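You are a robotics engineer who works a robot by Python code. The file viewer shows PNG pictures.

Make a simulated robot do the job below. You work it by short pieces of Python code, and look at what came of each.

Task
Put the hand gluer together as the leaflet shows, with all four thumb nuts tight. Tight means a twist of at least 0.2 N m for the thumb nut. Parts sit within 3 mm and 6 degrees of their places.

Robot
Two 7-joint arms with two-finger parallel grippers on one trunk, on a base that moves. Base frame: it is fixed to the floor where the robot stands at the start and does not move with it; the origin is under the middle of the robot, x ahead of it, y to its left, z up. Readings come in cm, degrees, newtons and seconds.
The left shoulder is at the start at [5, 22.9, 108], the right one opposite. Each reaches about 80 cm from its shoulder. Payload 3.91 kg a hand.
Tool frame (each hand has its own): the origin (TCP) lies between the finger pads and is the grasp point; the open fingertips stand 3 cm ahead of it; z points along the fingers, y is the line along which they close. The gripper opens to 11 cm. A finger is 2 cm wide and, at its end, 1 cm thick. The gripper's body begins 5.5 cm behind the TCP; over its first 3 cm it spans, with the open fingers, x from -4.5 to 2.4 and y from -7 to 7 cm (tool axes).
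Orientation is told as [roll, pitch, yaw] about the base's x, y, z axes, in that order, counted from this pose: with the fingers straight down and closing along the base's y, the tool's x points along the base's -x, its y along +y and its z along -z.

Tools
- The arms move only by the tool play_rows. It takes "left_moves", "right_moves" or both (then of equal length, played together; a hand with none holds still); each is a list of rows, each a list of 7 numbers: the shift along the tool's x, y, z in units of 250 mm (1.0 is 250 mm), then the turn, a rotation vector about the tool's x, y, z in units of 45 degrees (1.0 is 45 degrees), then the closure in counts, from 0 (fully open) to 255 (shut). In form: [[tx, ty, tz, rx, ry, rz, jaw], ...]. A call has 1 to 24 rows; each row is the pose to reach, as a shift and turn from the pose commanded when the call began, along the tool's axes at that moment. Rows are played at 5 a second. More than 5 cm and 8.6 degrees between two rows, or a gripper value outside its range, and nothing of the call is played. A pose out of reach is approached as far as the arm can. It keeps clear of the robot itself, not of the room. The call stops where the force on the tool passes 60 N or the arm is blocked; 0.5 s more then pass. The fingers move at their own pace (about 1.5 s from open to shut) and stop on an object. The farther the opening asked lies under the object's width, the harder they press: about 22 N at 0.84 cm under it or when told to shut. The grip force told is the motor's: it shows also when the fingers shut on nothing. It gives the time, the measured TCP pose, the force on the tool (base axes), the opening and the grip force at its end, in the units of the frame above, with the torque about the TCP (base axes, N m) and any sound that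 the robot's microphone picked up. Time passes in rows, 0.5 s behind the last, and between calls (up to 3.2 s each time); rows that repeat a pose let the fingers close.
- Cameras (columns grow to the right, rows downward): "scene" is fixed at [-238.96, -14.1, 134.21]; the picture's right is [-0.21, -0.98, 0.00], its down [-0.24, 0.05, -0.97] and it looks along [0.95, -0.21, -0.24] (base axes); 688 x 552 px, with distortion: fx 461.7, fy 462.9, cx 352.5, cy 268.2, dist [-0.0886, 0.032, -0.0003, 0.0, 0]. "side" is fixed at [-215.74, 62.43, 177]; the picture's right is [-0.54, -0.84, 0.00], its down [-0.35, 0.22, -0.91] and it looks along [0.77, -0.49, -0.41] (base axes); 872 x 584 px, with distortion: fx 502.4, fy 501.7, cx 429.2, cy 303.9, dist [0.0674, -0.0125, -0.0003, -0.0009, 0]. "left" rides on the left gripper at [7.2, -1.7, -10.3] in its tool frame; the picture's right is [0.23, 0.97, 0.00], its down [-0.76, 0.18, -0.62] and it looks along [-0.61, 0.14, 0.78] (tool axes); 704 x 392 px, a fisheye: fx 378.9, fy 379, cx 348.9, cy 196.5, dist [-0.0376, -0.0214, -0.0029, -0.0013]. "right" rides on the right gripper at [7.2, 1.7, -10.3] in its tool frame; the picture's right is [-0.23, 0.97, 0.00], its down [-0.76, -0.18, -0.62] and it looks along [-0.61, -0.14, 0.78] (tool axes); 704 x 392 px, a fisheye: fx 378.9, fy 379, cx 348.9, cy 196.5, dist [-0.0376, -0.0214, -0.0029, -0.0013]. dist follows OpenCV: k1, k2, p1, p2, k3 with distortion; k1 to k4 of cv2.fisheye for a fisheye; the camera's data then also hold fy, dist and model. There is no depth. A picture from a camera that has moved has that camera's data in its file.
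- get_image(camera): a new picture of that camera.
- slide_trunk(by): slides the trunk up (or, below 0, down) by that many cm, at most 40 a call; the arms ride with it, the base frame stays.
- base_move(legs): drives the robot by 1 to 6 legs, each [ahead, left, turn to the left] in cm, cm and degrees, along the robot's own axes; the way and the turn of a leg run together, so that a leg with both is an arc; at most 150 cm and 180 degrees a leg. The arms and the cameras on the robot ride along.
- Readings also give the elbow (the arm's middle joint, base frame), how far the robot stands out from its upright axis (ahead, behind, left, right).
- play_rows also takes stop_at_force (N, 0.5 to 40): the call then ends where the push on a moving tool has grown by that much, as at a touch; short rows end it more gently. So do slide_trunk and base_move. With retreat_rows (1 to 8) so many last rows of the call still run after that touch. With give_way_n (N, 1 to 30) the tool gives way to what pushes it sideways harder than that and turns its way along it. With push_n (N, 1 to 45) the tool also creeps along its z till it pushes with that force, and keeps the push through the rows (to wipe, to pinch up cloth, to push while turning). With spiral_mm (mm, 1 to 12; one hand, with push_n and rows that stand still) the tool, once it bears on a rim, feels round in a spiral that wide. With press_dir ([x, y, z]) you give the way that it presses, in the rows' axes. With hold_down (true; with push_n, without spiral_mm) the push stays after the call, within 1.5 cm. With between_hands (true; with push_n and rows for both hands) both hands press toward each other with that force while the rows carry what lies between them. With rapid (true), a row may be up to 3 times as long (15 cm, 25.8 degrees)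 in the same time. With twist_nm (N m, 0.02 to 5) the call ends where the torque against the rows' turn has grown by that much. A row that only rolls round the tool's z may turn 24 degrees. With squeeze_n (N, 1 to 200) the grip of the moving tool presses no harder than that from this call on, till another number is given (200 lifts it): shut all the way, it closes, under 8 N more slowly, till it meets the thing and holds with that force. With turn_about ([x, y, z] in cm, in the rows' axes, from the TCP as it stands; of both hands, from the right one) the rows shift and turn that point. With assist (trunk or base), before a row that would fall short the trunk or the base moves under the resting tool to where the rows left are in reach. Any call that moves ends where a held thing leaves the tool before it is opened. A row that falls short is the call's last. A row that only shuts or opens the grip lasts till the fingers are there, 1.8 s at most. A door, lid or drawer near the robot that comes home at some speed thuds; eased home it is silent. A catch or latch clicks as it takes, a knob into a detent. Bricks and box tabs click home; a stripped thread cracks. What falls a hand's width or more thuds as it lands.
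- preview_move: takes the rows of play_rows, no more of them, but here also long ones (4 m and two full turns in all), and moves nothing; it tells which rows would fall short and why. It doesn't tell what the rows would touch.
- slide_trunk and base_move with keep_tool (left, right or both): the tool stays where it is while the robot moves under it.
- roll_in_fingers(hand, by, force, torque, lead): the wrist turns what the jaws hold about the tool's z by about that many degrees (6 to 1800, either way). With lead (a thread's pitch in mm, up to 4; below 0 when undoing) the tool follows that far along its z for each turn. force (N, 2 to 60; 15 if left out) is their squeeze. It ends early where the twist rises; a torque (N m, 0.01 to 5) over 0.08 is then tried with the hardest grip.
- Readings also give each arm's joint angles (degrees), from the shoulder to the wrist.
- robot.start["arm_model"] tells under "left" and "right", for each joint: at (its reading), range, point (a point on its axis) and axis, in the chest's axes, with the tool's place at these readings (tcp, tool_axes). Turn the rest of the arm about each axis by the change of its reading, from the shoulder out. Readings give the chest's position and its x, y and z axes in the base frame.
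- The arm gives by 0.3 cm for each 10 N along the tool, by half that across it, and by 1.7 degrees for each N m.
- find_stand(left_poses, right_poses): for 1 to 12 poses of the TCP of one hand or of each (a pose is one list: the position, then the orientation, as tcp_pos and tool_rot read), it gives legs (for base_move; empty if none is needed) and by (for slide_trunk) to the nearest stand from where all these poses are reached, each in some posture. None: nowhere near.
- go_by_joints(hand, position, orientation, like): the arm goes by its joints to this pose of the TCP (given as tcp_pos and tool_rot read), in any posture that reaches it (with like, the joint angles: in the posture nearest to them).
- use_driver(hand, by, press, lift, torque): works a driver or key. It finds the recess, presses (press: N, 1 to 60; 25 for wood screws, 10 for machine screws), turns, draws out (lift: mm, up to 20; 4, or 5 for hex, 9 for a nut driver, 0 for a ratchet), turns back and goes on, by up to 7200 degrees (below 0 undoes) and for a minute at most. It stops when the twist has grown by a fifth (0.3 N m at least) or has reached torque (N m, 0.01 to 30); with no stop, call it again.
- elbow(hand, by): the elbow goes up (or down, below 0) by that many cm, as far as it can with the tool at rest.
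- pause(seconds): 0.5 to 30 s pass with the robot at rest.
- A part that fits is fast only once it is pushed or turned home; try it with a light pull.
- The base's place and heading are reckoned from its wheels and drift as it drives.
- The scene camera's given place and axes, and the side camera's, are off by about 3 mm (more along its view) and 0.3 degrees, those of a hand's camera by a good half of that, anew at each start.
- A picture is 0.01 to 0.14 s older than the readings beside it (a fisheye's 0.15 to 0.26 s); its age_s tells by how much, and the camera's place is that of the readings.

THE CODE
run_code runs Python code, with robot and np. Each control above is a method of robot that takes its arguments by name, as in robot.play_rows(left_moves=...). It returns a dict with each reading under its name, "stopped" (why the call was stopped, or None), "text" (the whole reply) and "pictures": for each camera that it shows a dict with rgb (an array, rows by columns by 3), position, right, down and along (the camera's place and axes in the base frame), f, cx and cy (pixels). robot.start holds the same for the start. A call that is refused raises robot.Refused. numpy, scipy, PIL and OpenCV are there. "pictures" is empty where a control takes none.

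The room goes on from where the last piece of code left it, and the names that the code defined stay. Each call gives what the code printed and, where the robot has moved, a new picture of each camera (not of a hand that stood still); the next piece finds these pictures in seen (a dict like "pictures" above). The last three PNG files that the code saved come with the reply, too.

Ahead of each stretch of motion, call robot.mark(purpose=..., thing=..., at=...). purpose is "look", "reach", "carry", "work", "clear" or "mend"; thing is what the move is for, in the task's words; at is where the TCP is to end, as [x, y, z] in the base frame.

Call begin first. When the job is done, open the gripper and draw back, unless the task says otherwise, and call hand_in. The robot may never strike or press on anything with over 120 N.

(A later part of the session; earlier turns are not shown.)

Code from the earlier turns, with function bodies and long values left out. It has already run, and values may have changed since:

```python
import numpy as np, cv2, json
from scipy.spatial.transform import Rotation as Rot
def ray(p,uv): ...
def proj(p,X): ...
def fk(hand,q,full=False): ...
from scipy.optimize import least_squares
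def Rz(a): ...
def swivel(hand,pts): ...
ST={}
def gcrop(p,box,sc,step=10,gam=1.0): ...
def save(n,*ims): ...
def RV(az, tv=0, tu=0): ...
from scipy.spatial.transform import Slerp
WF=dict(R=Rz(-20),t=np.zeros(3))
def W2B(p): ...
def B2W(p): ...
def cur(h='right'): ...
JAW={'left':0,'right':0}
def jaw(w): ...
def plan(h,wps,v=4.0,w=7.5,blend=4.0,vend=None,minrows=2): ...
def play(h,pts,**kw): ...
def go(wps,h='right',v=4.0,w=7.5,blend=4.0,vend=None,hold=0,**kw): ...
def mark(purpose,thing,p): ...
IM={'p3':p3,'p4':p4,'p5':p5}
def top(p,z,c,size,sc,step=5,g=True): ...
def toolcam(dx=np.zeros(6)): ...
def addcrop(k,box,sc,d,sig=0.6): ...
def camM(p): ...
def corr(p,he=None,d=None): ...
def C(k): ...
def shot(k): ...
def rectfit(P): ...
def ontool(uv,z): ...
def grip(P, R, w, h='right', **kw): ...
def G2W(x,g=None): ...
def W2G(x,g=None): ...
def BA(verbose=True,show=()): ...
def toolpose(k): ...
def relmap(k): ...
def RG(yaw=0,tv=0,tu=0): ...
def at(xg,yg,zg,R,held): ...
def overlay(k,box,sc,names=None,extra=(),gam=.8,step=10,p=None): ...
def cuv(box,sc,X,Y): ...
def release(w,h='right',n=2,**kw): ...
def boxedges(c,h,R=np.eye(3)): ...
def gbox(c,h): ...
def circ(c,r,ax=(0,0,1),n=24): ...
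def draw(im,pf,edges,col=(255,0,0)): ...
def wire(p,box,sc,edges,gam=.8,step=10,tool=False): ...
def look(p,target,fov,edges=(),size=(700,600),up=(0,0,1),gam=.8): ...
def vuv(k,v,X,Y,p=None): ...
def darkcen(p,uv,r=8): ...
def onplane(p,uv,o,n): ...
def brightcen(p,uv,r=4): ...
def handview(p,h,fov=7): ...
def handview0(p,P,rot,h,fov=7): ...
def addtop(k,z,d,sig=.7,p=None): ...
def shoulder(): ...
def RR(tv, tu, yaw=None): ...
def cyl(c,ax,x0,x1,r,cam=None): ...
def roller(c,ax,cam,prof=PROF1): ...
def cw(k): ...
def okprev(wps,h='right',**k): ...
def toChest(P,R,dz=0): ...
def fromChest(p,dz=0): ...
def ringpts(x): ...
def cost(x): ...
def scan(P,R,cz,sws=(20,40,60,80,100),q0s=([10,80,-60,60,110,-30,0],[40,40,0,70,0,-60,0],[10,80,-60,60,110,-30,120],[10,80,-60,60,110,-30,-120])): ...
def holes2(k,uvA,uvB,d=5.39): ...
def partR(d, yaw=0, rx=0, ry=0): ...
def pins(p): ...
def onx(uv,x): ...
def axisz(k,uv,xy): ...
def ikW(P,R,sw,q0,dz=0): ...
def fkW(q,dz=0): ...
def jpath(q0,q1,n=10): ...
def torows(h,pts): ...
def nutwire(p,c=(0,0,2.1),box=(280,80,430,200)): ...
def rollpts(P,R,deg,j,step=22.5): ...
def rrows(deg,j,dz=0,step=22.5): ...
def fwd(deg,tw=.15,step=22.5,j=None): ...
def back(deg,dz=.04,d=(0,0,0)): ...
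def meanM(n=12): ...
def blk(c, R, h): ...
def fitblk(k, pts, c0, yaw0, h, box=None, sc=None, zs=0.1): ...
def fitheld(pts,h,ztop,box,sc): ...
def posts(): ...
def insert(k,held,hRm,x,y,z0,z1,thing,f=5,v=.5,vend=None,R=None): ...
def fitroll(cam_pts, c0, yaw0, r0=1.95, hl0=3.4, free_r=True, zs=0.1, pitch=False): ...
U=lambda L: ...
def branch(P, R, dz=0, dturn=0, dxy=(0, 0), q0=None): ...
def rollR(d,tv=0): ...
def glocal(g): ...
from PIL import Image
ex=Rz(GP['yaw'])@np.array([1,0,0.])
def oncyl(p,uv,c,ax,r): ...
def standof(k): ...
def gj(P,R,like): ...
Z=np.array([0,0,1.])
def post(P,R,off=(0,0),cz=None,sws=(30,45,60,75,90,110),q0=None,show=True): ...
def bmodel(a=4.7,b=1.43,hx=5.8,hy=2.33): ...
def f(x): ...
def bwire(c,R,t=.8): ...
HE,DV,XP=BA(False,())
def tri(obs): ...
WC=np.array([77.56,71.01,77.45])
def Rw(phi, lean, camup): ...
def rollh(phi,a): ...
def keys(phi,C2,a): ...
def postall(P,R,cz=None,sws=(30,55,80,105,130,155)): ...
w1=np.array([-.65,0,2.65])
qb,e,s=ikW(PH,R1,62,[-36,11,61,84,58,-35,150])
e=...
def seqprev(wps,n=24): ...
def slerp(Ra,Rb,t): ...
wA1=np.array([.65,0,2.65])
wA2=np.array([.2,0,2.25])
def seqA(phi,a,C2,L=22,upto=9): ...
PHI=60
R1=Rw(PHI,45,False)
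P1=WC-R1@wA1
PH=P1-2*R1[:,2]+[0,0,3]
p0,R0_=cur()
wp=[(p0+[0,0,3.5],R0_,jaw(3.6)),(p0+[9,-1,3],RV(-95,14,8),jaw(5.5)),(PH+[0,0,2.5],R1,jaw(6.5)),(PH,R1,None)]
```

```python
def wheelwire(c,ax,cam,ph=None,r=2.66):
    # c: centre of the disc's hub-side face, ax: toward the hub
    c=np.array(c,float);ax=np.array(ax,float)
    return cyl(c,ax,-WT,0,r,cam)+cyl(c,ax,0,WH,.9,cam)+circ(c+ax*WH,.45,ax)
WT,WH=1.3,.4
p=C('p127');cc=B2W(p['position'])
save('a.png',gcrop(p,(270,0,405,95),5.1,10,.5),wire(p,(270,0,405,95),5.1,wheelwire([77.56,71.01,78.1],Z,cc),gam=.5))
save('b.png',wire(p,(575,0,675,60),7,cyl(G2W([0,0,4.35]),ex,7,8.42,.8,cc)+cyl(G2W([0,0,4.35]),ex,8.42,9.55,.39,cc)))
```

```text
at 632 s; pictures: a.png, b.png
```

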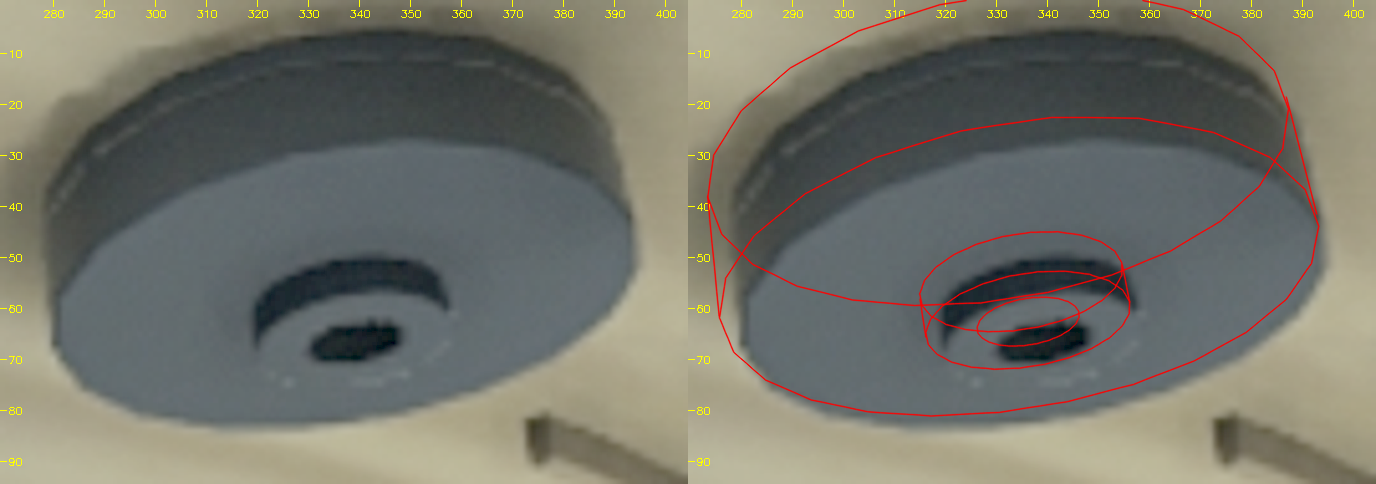

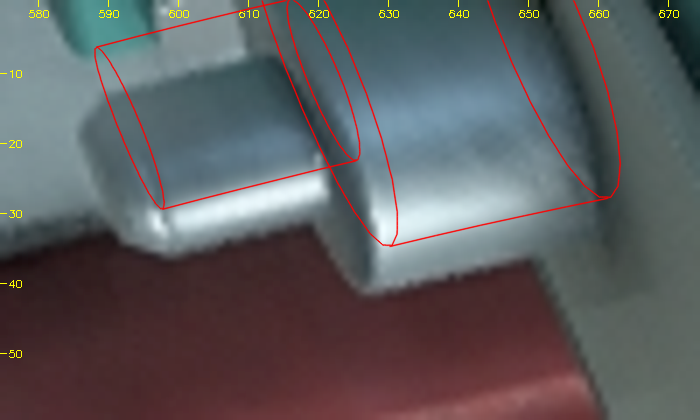

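```python
box=(270,0);sc=5.1
T=[cuv(box,sc,*q) for q in [(53,305),(92,245),(180,192),(290,156),(410,138),(510,146),(590,182),(632,222),(637,265),(600,315),(500,375),(380,414),(250,432),(140,414),(80,385),(53,345)]]
Bt=[cuv(box,sc,*q) for q in [(92,128),(180,75),(300,38),(400,29),(490,40),(560,72)]]
Sm=[cuv(box,sc,*q) for q in [(100,150),(200,100),(300,70),(400,58),(490,63)]]
def rimres(p,U,c,ax,r,tool=False):
    # pixel distance of points to the projected circle
    e1=np.cross(ax,[.3,.5,.8]);e1/=np.linalg.norm(e1);e2=np.cross(ax,e1);a=np.linspace(0,2*np.pi,721)
    X=c+r*(np.outer(np.cos(a),e1)+np.outer(np.sin(a),e2));uv=proj(toolcam(HE),X) if tool else proj(p,X@WF['R'].T+WF['t']);m=uv.mean(0);o=[]
    for q in U:
        i=np.argmin(np.linalg.norm(uv[:-1]-q,axis=1));t=uv[i+1]-uv[i-1 if i else -2];n=np.array([t[1],-t[0]])/np.linalg.norm(t);n*=np.sign(n@(uv[i]-m));o.append(n@(q-uv[i]))
    return o
def f(x):
    c=x[:3];return np.r_[rimres(p,T,c,Z,2.655),rimres(p,Bt,c-Z*x[3],Z,2.655),rimres(p,Sm,c-Z*x[5],Z,2.655),proj(p,W2B(c+Z*x[4]))-cuv(box,sc,356,342)]
s=least_squares(f,[77.56,71.01,78.3,1.3,.4,1.],diff_step=1e-4);print(np.round(s.x,2),np.round(s.fun,1));WTop=s.x[:3];WT,WH=s.x[3:5]
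pt,Rt=toolpose('p127');print(pt,cur()[0])
V=[onplane(p,cuv(box,sc,*q),WTop,Z) for q in [(53,305),(92,245),(410,138),(510,146),(590,182),(632,222)]];print([round(np.degrees(np.arctan2(*(v-WTop)[1::-1]))%20,1) for v in V])
```

```text
[77.71 71.37 78.09  1.13  0.45  0.82] [ 0.1  0.4 -0.4 -0.6  0.1  0.4 -0.6  0.1  0.4 -0.6 -1.  -0.4  0.8  0.2  0.3  0.  -0.  -0.3 -0.1  0.2  0.4 -0.2  0.4 -0.8 -0.5  0.1  1.1 -0.5  0.1]
[76.25 68.76 84.18] [76.08 68.53 84.24]
[np.float64(2.8), np.float64(1.0), np.float64(18.5), np.float64(20.0), np.float64(17.9), np.float64(18.4)]
at 632 s; pictures: none, as the robot has not moved
```

```python
m=relmap('p127');R1=Rw(PHI,45,False)
corner=np.array([WTop[0],WTop[1],WTop[2]-WT+.13]);P1t=corner-R1@[1,0,3];print('wheel mid in tool',R1.T@(WTop-Z*WT/2-P1t))
P1,R1m=m(P1t,R1);wA1=R1.T@(WTop-Z*WT/2-P1t)
def rest(phi,a,C2,L=22):
    R2=rollh(phi,a)@Rw(phi,45,True);P2=C2-R2@wA1
    R3=rollh(phi,a)@Rw(phi,-L,True);R4=RG(90,0,-L)
    return [(P1,R1),(P1+[0,0,4.5],R1@Rz(-90)),(P2+[0,0,1],R2),(P2,R2),(C2-R3@wA2,R3),(C2-R3@wA2+[0,0,3],R3),(G2W([12,0,4.4])-R4@wA2,R4),(G2W([9.5,0,4.4])-R4@wA2,R4)]
for phi in (60,45):
    for a in (10,-10):
        for C2 in ([77.5,69.5,79.45],[78.5,71,79.45]):
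            print(phi,a,C2);sub=seqprev(rest(phi,a,np.array(C2)))
```

```text
wheel mid in tool [ 0.69 -0.    2.69]
60 10 [77.5, 69.5, 79.45]
43 every row is in reach
60 10 [78.5, 71, 79.45]
43 every row is in reach
60 -10 [77.5, 69.5, 79.45]
45 right hand would fall short: row 12, 13, 14, 15 (row 12: joint 5, 7 at its end (1 is at the shoulder); short by 0.2 cm and 4.0 degrees; another posture of the arm reaches the last pose; with assist the robot looks for a place from which the rows are in reach)
60 -10 [78.5, 71, 79.45]
45 right hand would fall short: row 12, 13, 14, 15 (row 12: joint 5 at its end (1 is at the shoulder); short by 0.2 cm and 4.0 degrees; another posture of the arm reaches the last pose; with assist the robot looks for a place from which the rows are in reach)
45 10 [77.5, 69.5, 79.45]
40 every row is in reach
45 10 [78.5, 71, 79.45]
40 every row is in reach
45 -10 [77.5, 69.5, 79.45]
42 right hand would fall short: row 10, 11, 12, 13, 14, 15, 16, 17 (row 10: joint 1, 5 at its end (1 is at the shoulder); short by 0.4 cm and 8.0 degrees; another posture of the arm reaches the last pose; with assist the robot looks for a place from which the rows are in reach)
45 -10 [78.5, 71, 79.45]
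42 right hand would fall short: row 10, 11, 12, 13, 14, 15, 16, 17 (row 10: joint 1, 5 at its end (1 is at the shoulder); short by 0.4 cm and 8.0 degrees; another posture of the arm reaches the last pose; with assist the robot looks for a place from which the rows are in reach)
at 632 s; pictures: scene, side
```

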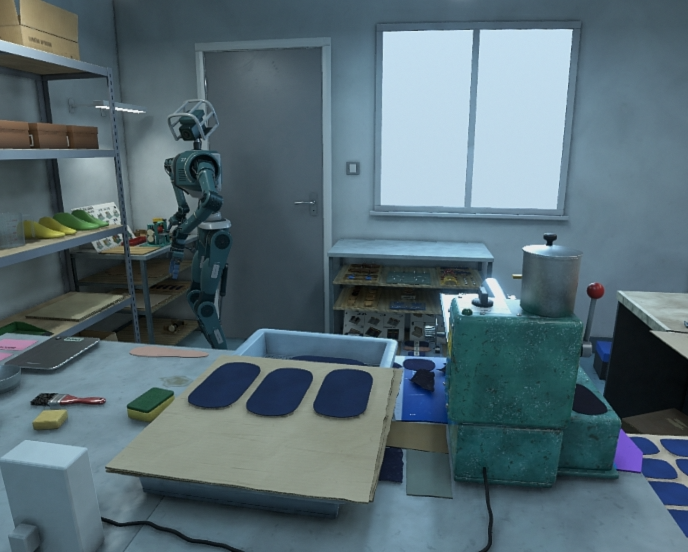

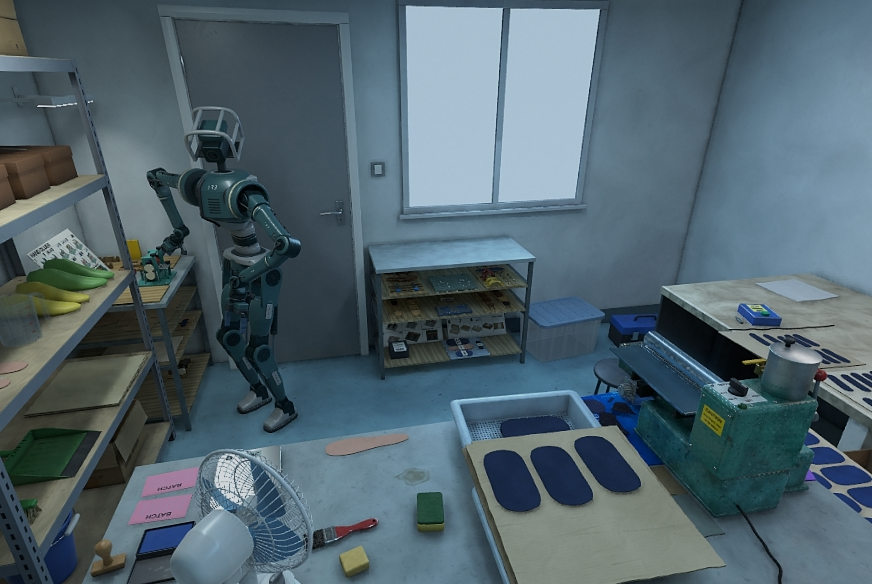

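```python
wp=[(P1+[0,0,1.5],R1m,None),(P1,R1m,None)]
if okprev(wp):
    r=go(wp,v=1.0,blend=1,stop_at_force=4)
    shot('p128');save('a.png',gcrop(C('p128'),(220,50,480,220),5,10,.55))
```

```text
4 rows: every row is in reach
t 634.0 stop None | p [77.03 69.86 79.96] rpy [  0.5 -45.2 -30. ] F [0.5 0.2 0. ] M [-0.    0.01  0.  ] w 6.44 g 0.0
   q [-48.3, 87.5, -41.8, 91.1, 155.2, 47.7, -1.1] elbow [ 69.9  57.8 123.6] chest z 126.41
   >> right joints allow a turn about the tool's z of: [170.0, -170.0]
p128 cam in tool [  7.17   1.71 -10.3 ] rot [0.12 0.07 0.11]
at 634 s; pictures: scene, right, side, a.png
```

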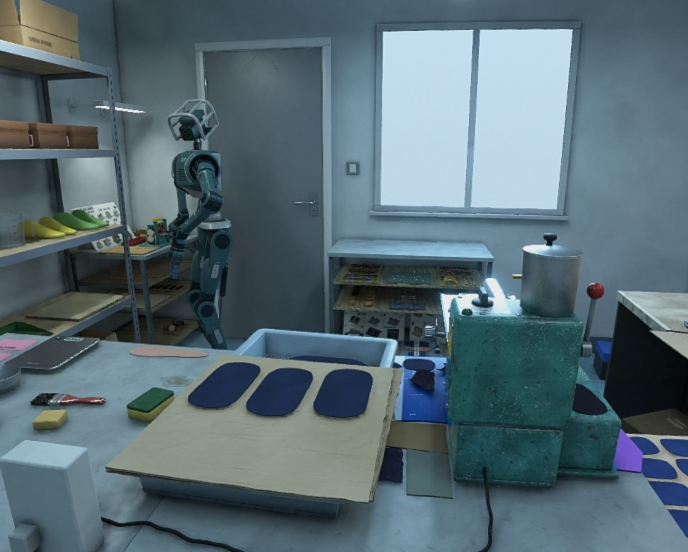

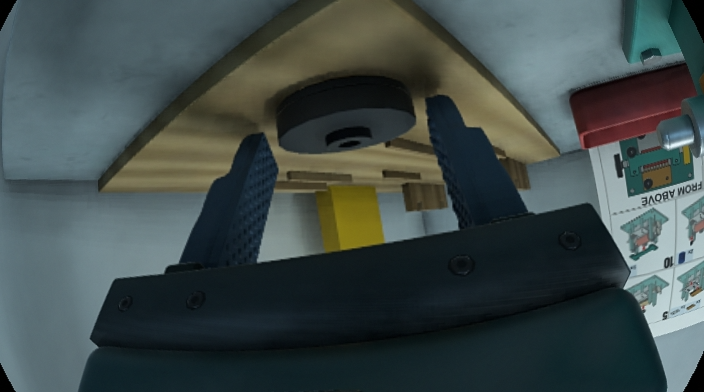

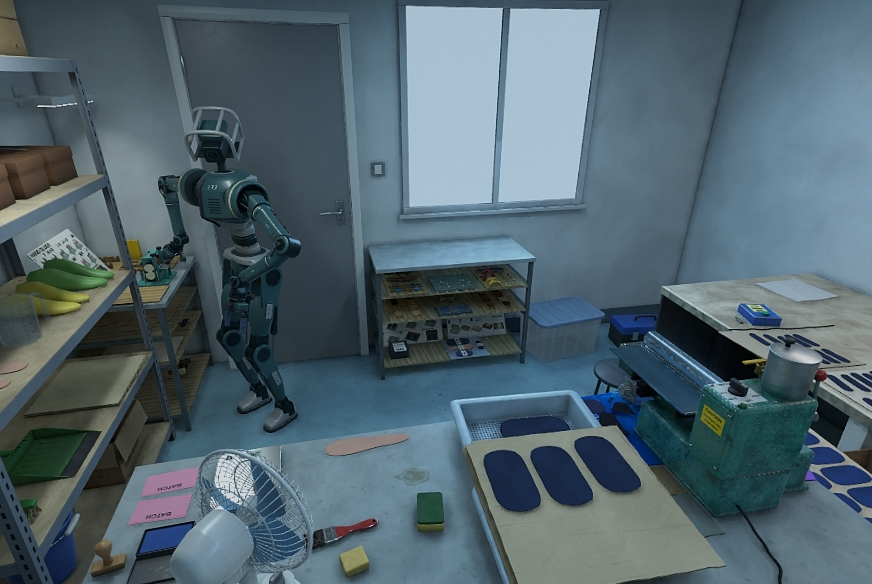

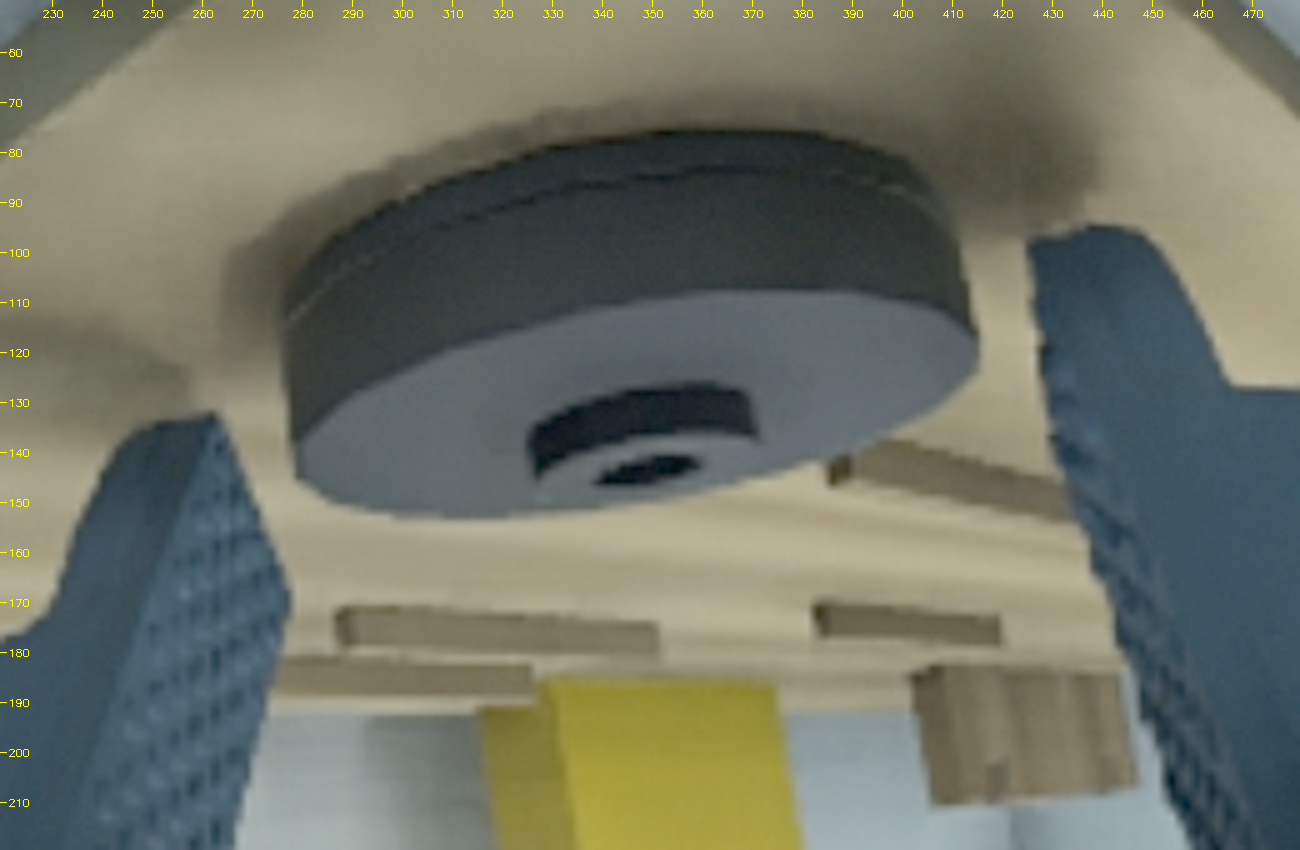

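```python
p=C('p128');pt,Rt=toolpose('p128');up=Rt.T@Z;box=(220,50);sc=5
T=[cuv(box,sc,*q) for q in [(297,450),(345,412),(455,355),(590,310),(730,289),(860,292),(945,309),(977,340),(975,372),(900,422),(780,470),(500,517),(400,517),(330,503),(298,480)]]
Bt=[cuv(box,sc,*q) for q in [(330,245),(430,188),(560,148),(700,130),(820,134),(900,158)]]
def f(x):
    c=x[:3];return np.r_[rimres(p,T,c,up,2.655,True),rimres(p,Bt,c-up*x[3],up,2.655,True),proj(toolcam(HE),c+up*x[4])-cuv(box,sc,650,470)]
s=least_squares(f,[.3,0,2.3,1.13,.45],diff_step=1e-4);print(np.round(s.x,2),np.round(s.fun,1));wt=s.x[:3]
tc=toolcam(HE)
for uv,y in (((214,413),-3.22),((290,600),-3.22),((1028,241),3.22)):
    d=ray(tc,cuv(box,sc,*uv));o=np.array(tc['position']);X=o+d*(y-o[1])/d[1];print('corner',np.round(X,2),'below top',round((wt-X)@up,2),'ahead',round((X-wt)@np.cross([0,1,0],up),2))
print('nominal',(wt-[1,0,3])@up,([1,0,3]-wt)@np.cross([0,1,0],up),np.cross([0,1,0],up))
```

```text
[0.33 0.08 2.4  1.18 0.4 ] [ 0.3 -1.7 -1.1  0.4  0.6  0.2  0.6 -0.2  0.1 -1.1 -0.5 -0.3  0.2  0.5  0.7 -0.4 -0.   0.1  0.   0.3 -0.  -0.   0. ]
corner [ 1.09 -3.22  2.64] below top 0.73 ahead -0.36
corner [-0.79 -3.22  2.66] below top -0.59 ahead 0.98
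corner [1.23 3.22 2.37] below top 0.6 ahead -0.65
nominal 0.9010346844978376 -0.04454727378682472 [-0.71  0.    0.71]
at 634 s; pictures: none, as the robot has not moved
```

```python
p0,R0_=cur();fw=np.array([np.cos(np.radians(PHI)),np.sin(np.radians(PHI)),0])
d=fw*.32+[0,0,-.15]+R0_@[0,.08,0]
r=play('right',[(p0+d*s,R0_,JAW['right']) for s in (.5,1,1)],stop_at_force=3)
r=release(4.3,n=3)
shot('p129');save('a.png',gcrop(C('p129'),(220,50,480,220),5,10,.55))
```

```text
t 634.7 stop None | p [76.98 70.23 79.86] rpy [  0.2 -45.2 -30. ] F [ 0.  -0.6  1.3] M [ 0.04 -0.01  0.  ] w 6.44 g 0.0
   q [-47.8, 87.2, -41.4, 90.3, 155.4, 46.8, -1.9] elbow [ 69.9  57.5 123.1] chest z 126.41
   >> right joints allow a turn about the tool's z of: [170.0, -170.0]
t 635.9 stop None | p [76.98 70.23 79.85] rpy [  0.2 -45.2 -30. ] F [-0.2  0.3  0.5] M [-0.01  0.01 -0.02] w 5.23 g 21.7
   q [-47.8, 87.1, -41.4, 90.3, 155.4, 46.8, -1.9] elbow [ 69.9  57.5 123.1] chest z 126.41
   >> right_mean force: [0.13, -0.19, -0.18]
   >> right joints allow a turn about the tool's z of: [170.0, -170.0]
p129 cam in tool [  7.17   1.66 -10.32] rot [-0.08  0.14  0.07]
at 636 s; pictures: scene, right, side, a.png
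```

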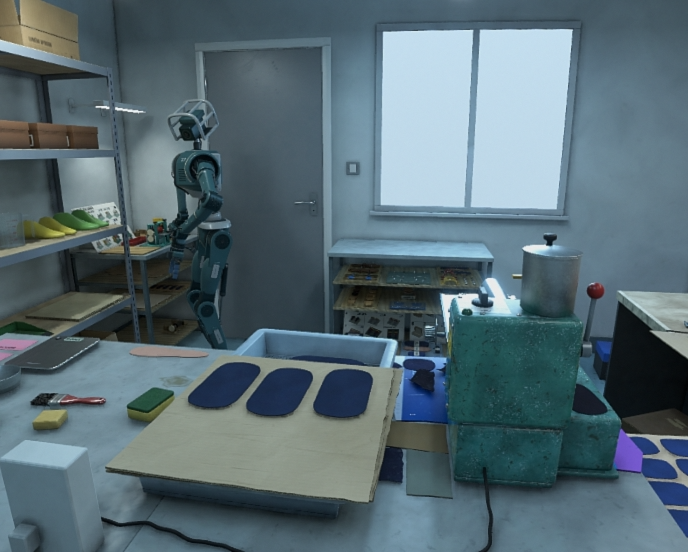

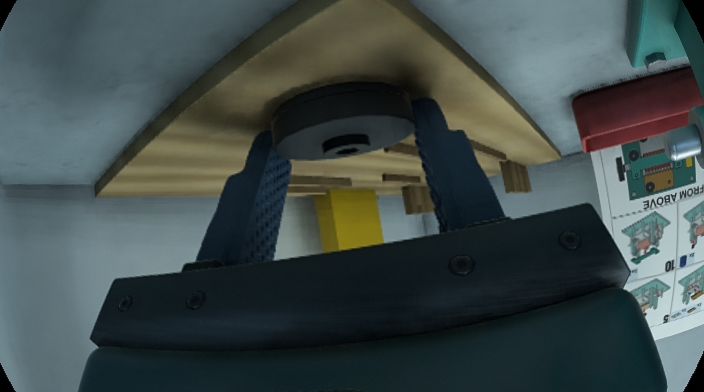

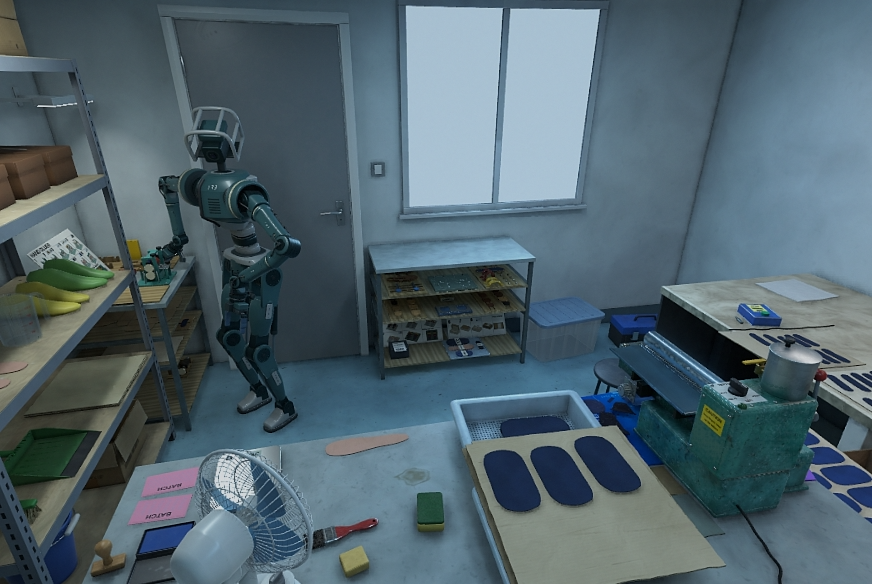

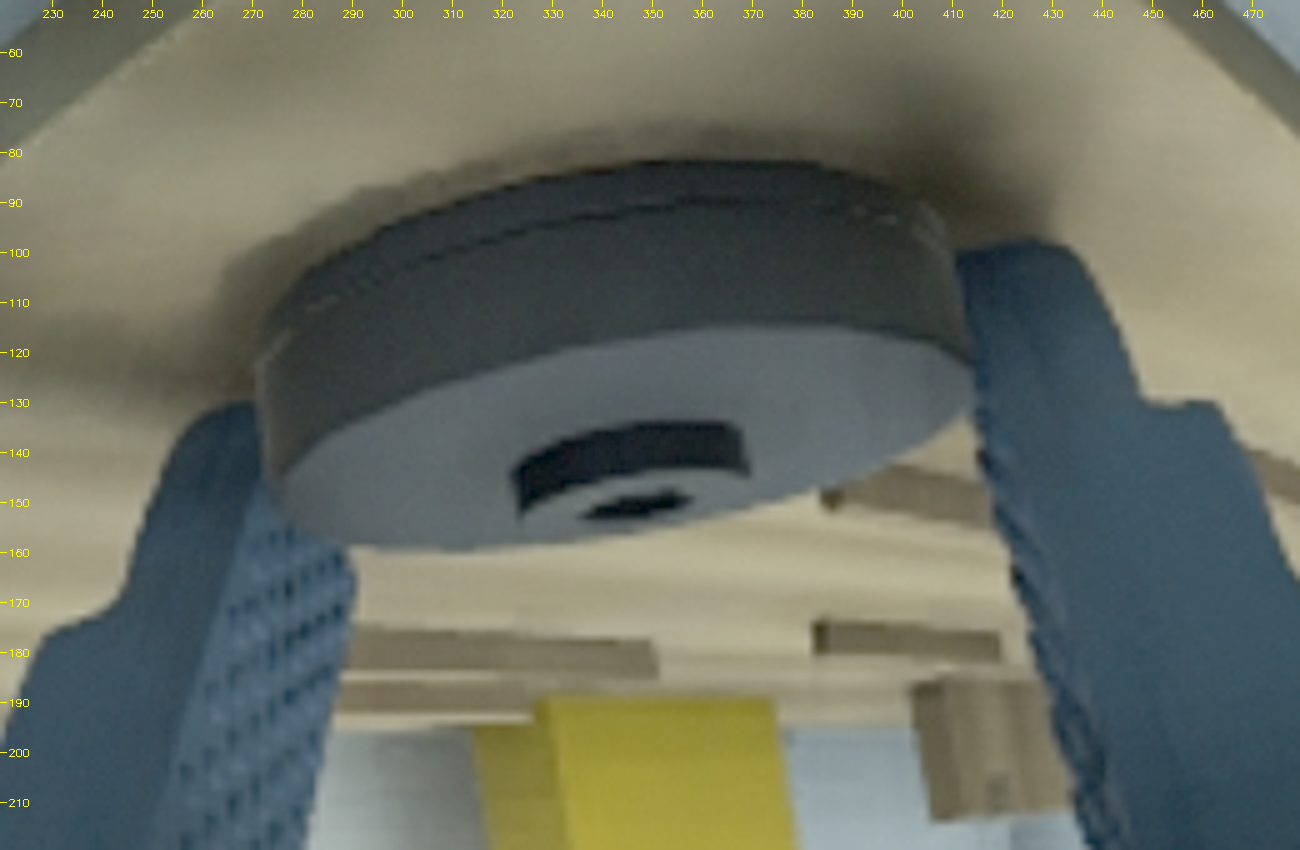

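```python
import inspect
print(cur(), wA1, wA2, WC, WTop, WT, WH, PHI)
```

```text
(array([76.98, 70.23, 79.85]), array([[-0.35, -0.87,  0.35],
       [-0.61,  0.5 ,  0.62],
       [-0.71,  0.  , -0.7 ]])) [ 0.69 -0.    2.69] [0.2  0.   2.25] [77.56 71.01 77.45] [77.71 71.37 78.09] 1.132159483381048 0.44519057716655963 60
at 636 s; pictures: none, as the robot has not moved
```

```python
p=shot('p130')
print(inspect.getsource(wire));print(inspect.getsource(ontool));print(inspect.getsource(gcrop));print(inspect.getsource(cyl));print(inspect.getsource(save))
hub=np.array([-.707,0,-.707]);c0=np.array([.45,0,2.07])
cam=toolcam(HE)
box=(200,60,520,330)
im=wire(p,box,3,wheelwire(c0,hub,cam['position']),tool=True,gam=.7)
save(im,'a.png');save(gcrop(p,box,3,20,.7),'b.png')
```

```text
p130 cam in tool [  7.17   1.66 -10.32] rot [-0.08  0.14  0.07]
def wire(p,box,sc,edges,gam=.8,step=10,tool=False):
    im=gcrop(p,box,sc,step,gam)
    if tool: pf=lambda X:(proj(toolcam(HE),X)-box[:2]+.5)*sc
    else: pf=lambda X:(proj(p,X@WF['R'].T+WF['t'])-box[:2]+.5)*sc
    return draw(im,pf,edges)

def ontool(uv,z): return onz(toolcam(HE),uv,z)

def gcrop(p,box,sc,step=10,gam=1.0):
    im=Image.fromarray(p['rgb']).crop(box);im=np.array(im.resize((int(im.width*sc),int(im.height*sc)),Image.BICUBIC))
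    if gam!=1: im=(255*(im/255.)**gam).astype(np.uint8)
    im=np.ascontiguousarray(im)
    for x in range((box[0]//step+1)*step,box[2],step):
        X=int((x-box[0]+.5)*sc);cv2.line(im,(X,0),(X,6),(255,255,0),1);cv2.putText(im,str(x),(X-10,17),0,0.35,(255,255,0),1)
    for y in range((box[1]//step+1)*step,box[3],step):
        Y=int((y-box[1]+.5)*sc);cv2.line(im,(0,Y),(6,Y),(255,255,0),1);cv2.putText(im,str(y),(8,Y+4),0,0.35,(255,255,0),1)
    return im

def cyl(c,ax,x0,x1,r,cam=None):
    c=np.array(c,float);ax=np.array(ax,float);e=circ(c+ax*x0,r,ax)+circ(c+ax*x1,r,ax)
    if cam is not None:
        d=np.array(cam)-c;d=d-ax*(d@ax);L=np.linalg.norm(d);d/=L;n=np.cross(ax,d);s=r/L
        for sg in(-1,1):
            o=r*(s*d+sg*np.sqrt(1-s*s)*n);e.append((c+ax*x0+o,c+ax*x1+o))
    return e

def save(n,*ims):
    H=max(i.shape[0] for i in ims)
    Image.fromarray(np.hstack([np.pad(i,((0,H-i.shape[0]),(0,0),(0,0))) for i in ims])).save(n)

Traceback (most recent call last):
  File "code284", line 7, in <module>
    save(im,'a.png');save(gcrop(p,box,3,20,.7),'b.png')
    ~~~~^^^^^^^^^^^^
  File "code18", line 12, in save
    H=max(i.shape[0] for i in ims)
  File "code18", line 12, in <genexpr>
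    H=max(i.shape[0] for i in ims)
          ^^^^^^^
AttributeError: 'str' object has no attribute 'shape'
at 636 s; pictures: none, as the robot has not moved
```

```python
save('a.png',im);save('b.png',gcrop(p,box,3,20,.7));save('c.png',p['rgb'])
```

```text
at 636 s; pictures: a.png, b.png, c.png
```

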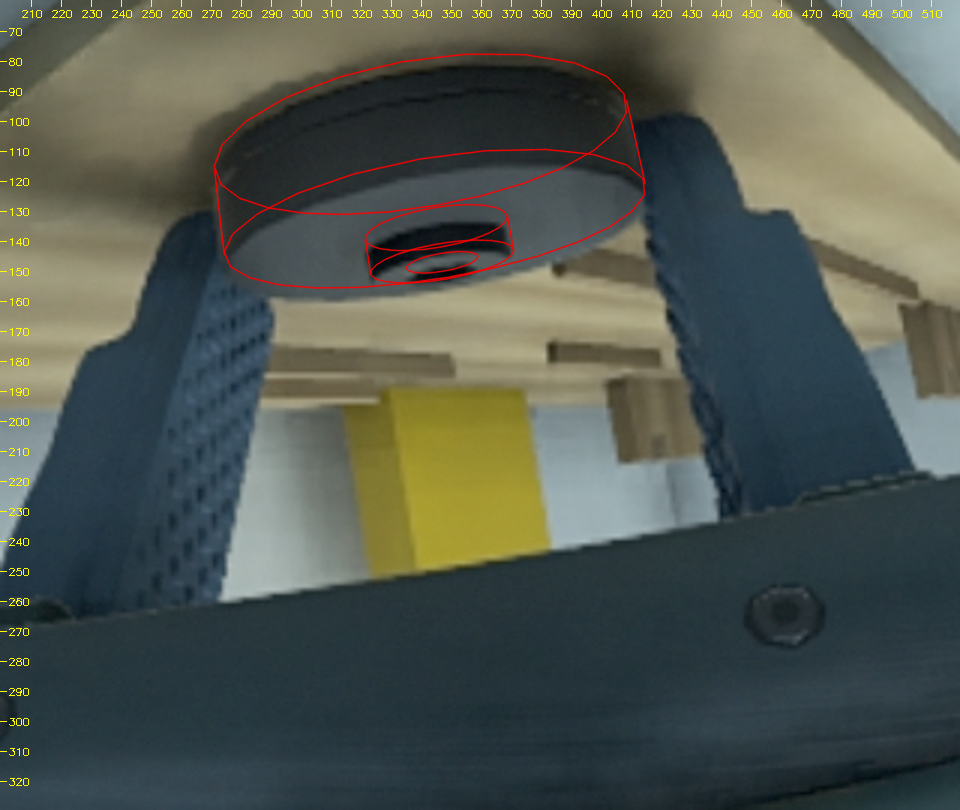

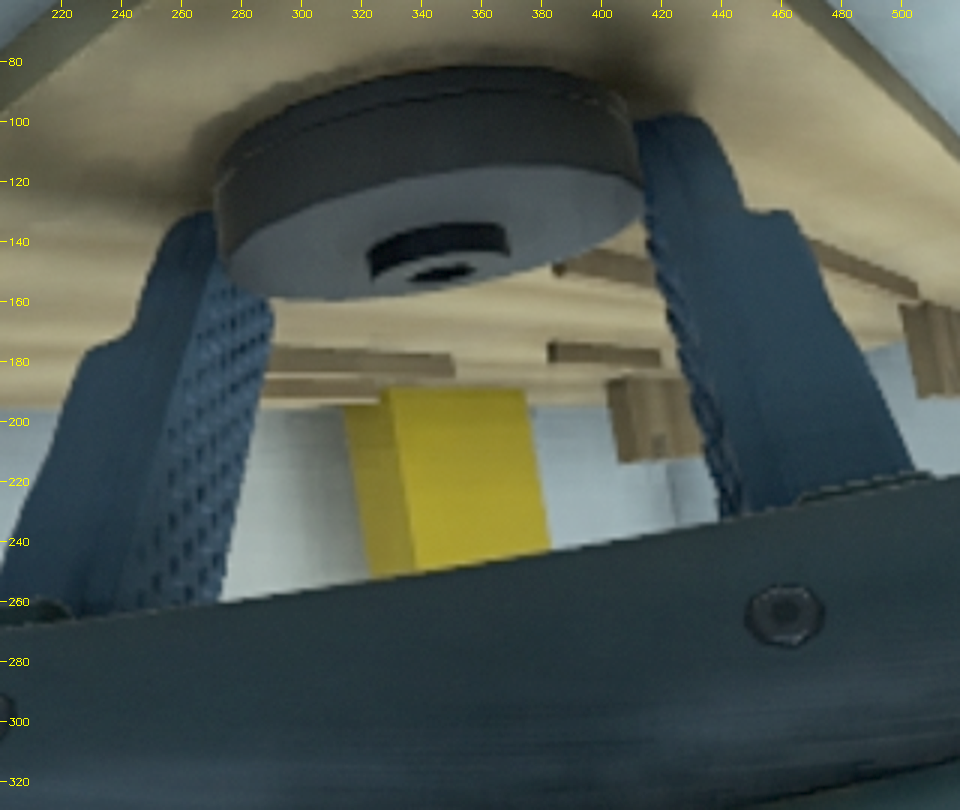

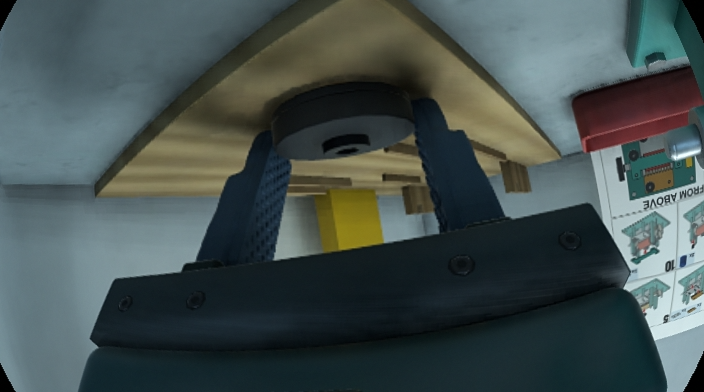

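```python
from scipy.ndimage import map_coordinates, gaussian_filter
from scipy.optimize import least_squares
def edgepts(p,c,ax,r,angs,sgn=None,rng=6,tool=True,ch=None):
    # look for the strongest edge along the normal of the projected circle
    g=p['rgb'].astype(float);e1=np.cross(ax,[0,1,0]) if tool else np.cross(ax,[0,0,1.]);e1/=np.linalg.norm(e1);e2=np.cross(ax,e1)
    pf=(lambda X:proj(toolcam(HE),X)) if tool else (lambda X:proj(p,X@WF['R'].T+WF['t']))
    out=[]
    for a in angs:
        A=np.radians([a-1,a,a+1]);X=c+r*(np.outer(np.cos(A),e1)+np.outer(np.sin(A),e2));uv=pf(X);t=uv[2]-uv[0];t/=np.linalg.norm(t);n=np.array([t[1],-t[0]])
        s=np.arange(-rng,rng+.01,.1);prof=np.zeros((len(s),3))
        for o in(-1,0,1):
            P=uv[1]+np.outer(s,n)+o*t
            prof+=np.stack([map_coordinates(g[...,k],[P[:,1],P[:,0]],order=3) for k in range(3)],1)
        d=np.linalg.norm(np.gradient(gaussian_filter(prof,(4,0)),axis=0),axis=1);i=np.argmax(d)
        out.append((uv[1]+s[i]*n,d[i],a))
    return out
c1=np.array([.2,0,2.1])
E=edgepts(p,c1,hub,2.63,range(0,360,10),rng=4)
box=(260,70,430,170);sc=6
im=gcrop(p,box,sc,10,.6)
for uv,d,a in E:
    X,Y=((uv-box[:2]+.5)*sc).astype(int);cv2.circle(im,(X,Y),2,(255,0,0),-1);cv2.putText(im,str(a),(X+3,Y-3),0,.35,(255,255,0),1)
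save('a.png',im)
```

```text
at 636 s; pictures: a.png
```

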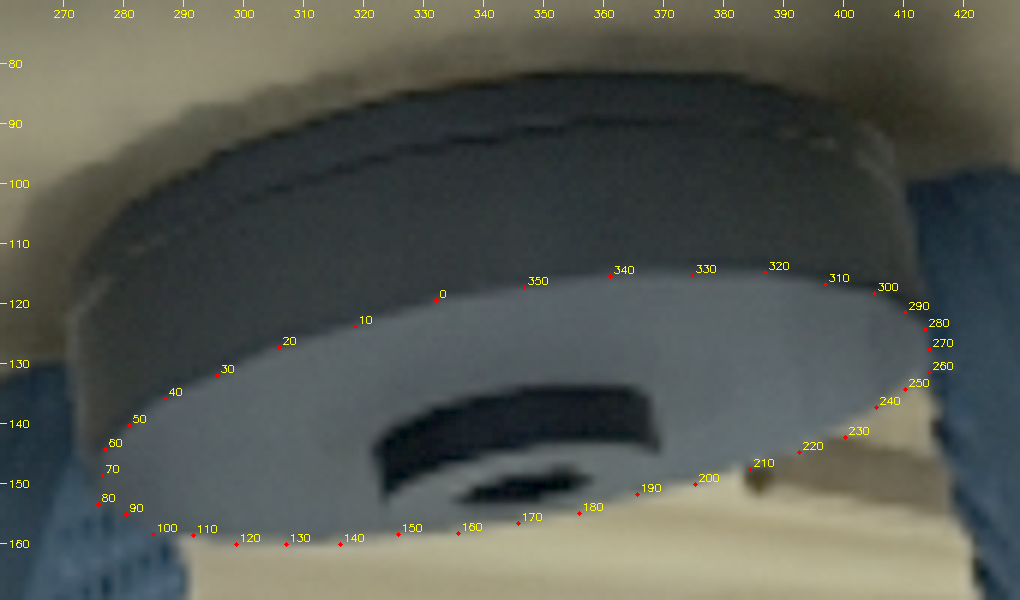

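```python
U=np.array([e[0] for e in E if not(60<=e[2]<=110 or e[2] in(210,))])
def axof(a,b): v=np.array([-np.cos(a),b,-np.sin(a)]);return v/np.linalg.norm(v)
for r in(2.6,2.63,2.66):
    s=least_squares(lambda x:rimres(p,U,x[:3],axof(x[3],x[4]),r,True),[.2,0,2.1,.785,0],diff_step=None,x_scale=[.1,.1,.1,.02,.02],loss='soft_l1')
    print(r,s.x[:3],np.degrees(s.x[3:]),np.sqrt(np.mean(s.fun**2)))
s=least_squares(lambda x:rimres(p,U,x[:3],axof(x[3],x[4]),2.63,True),[.2,0,2.1,.785,0],loss='soft_l1')
cH=s.x[:3];aH=axof(*s.x[3:])
im=wire(p,box,sc,wheelwire(cH,aH,cam['position'],r=2.63),tool=True,gam=.6);save('a.png',im)
pc,Rc=cur();print('mid',cH-aH*WT/2,'world face',pc+Rc@cH,'axis',Rc@aH)
```

```text
2.6 [0.38 0.01 1.78] [45.19  0.19] 0.494502784223655
2.63 [ 0.31 -0.01  1.92] [45.19  0.19] 0.4945027636130632
2.66 [ 0.23 -0.03  2.06] [45.19  0.19] 0.4945027767748776
mid [ 0.7  -0.01  2.32] world face [77.56 71.22 78.28] axis [-0.   -0.01  1.  ]
at 636 s; pictures: a.png
```

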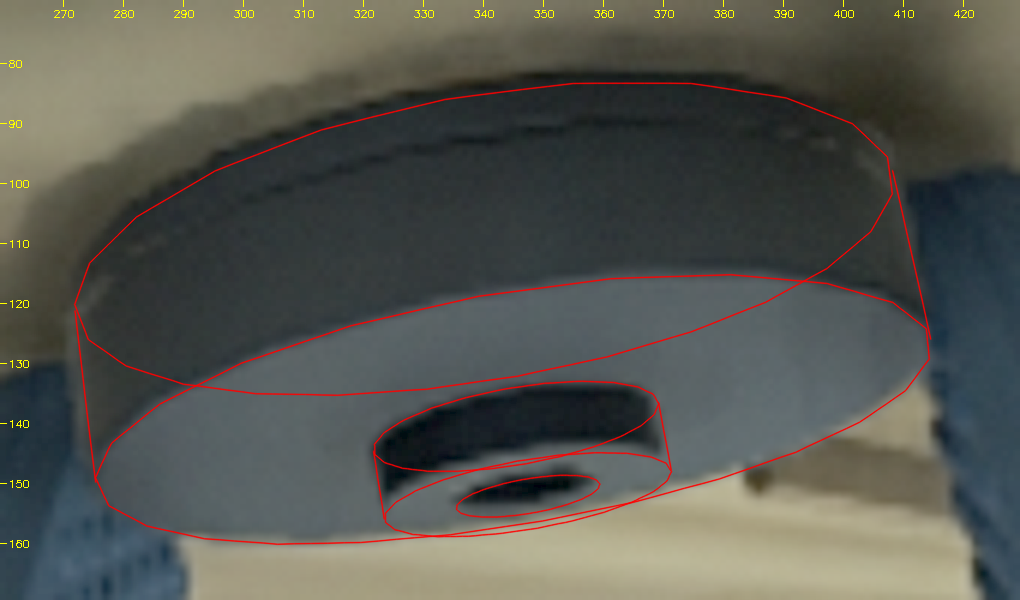

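```python
wA1=np.array([.67,-.02,2.45]);WT=1.2;WH=.4
P1,R1=cur()
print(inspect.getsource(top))
save('a.png',top(C('p127'),76.95,(77,71),24,30,2),top(C('p125'),76.95,(77,71),24,30,2))
C2=np.array([77.5,70.0,79.6])
W=rest(60,10,C2)
for w_ in W: print(np.round(w_[0],2))
seqprev(W);seqprev(W[:4]);
```

```text
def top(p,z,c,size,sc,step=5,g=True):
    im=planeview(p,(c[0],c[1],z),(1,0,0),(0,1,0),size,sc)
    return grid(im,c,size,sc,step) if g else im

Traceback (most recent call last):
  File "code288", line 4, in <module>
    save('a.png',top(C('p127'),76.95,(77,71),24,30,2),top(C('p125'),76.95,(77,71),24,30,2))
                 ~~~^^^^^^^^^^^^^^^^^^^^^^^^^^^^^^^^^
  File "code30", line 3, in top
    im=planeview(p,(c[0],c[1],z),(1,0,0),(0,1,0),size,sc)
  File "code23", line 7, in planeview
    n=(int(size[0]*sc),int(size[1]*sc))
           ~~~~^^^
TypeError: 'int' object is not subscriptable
at 636 s; pictures: none, as the robot has not moved
```

```python
save('a.png',top(C('p127'),76.95,(77,71),(22,22),26,2),top(C('p125'),76.95,(77,71),(22,22),26,2))
C2=np.array([77.5,70.0,79.6])
W=rest(60,10,C2)
for w_ in W: print(np.round(w_[0],2))
seqprev(W);seqprev(W[:4]);
```

```text
[76.98 70.23 79.85]
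[76.98 70.23 84.35]
[76.6  67.97 81.84]
[76.6  67.97 80.84]
[78.15 70.38 81.73]
[78.15 70.38 84.73]
[70.02 70.07 83.41]
[67.52 70.13 83.41]
42 every row is in reach
24 every row is in reach
at 636 s; pictures: scene, side, a.png
```

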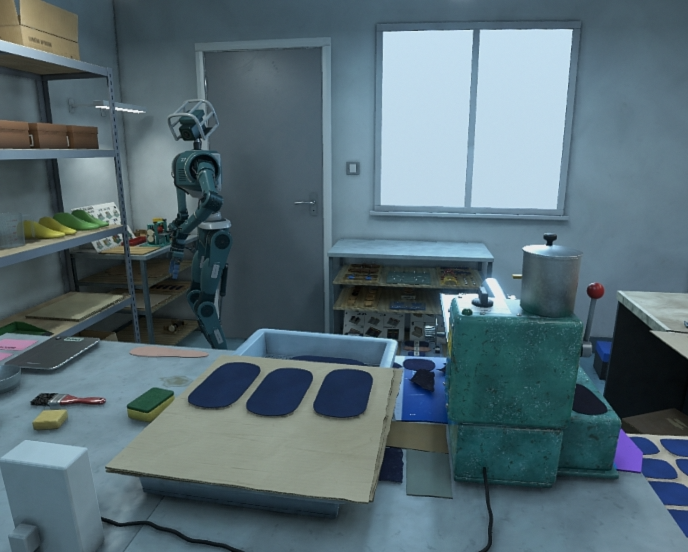

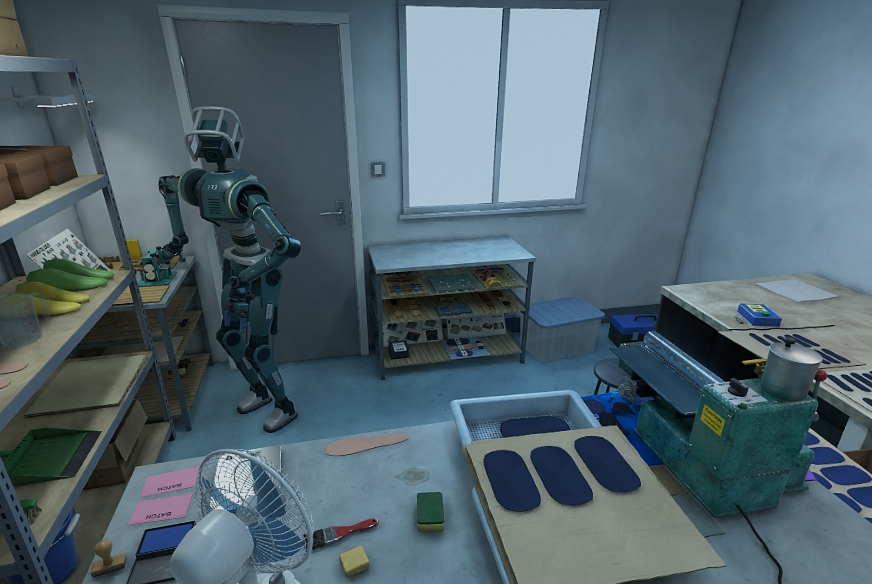

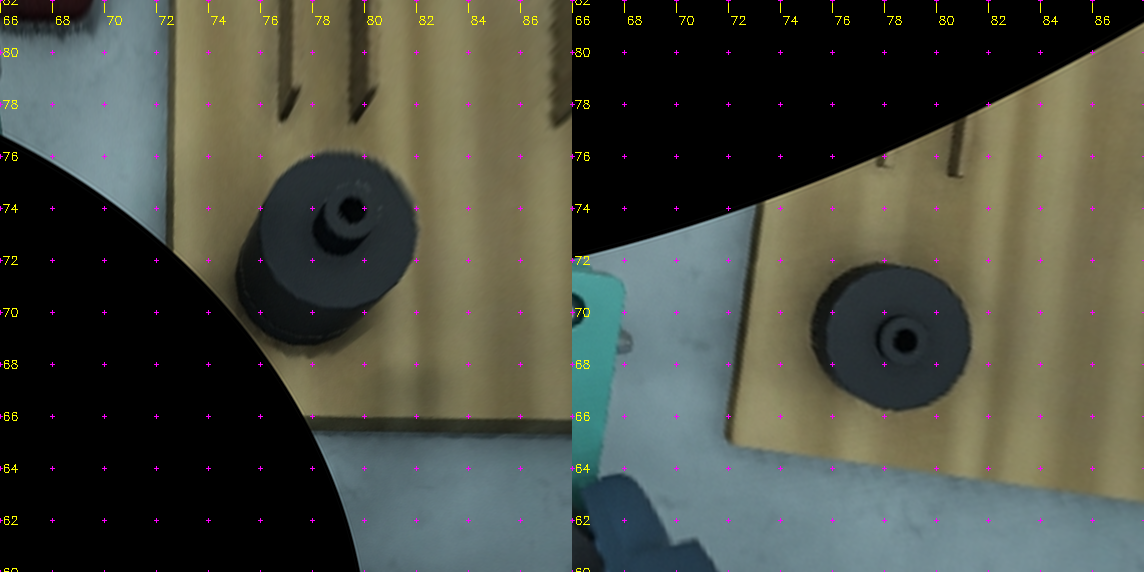

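```python
R2=W[2][1];P2=W[3][0]
wps=[(P1+[0,0,1.3],R1@Rz(-10)),(P1+[0,0,4.3],R1@Rz(-90)),(P2+[0,0,.8],R2)]
if okprev(wps,v=2.5,blend=1.5):
    mark('carry','hand wheel',P2)
    r=go(wps,v=2.5,blend=1.5,hold=1)
    p=shot('p131')
    box=(230,50,460,200)
    save('a.png',wire(p,box,4,wheelwire(np.array([.23,-.03,2.06]),aH,cam['position'],r=2.66),tool=True,gam=.6))
    pc,Rc=cur();print(pc+Rc@wA1,Rc@aH,Rc[:,1])
```

```text
13 rows: every row is in reach
t 639.2 stop None | p [77.01 69.86 83.37] rpy [-45.5   3.6  64.2] F [ 0.7 -0.7  0.6] M [-0.03  0.04 -0.02] w 5.23 g 21.4
   q [-54.6, 96.0, -42.0, 96.9, 155.8, 51.3, -88.3] elbow [ 68.   60.7 126.8] chest z 126.79
   >> right joints allow a turn about the tool's z of: [260.0, -80.0]
t 641.9 stop None | p [76.65 68.01 81.87] rpy [-14.   44.3 140. ] F [ 0.7  0.4 -1.4] M [-0.05  0.    0.01] w 5.23 g 21.8
   q [-56.4, 89.4, -40.9, 93.5, 143.0, 53.4, -161.2] elbow [ 69.8  58.3 124.6] chest z 127.07
   >> right joints allow a turn about the tool's z of: [330.0, -10.0]
p131 cam in tool [  7.33   1.67 -10.15] rot [0.13 0.07 0.13]
[77.56 70.04 80.64] [-0.5  -0.87 -0.  ] [ 0.85 -0.49 -0.17]
at 642 s; pictures: scene, right, side, a.png
```

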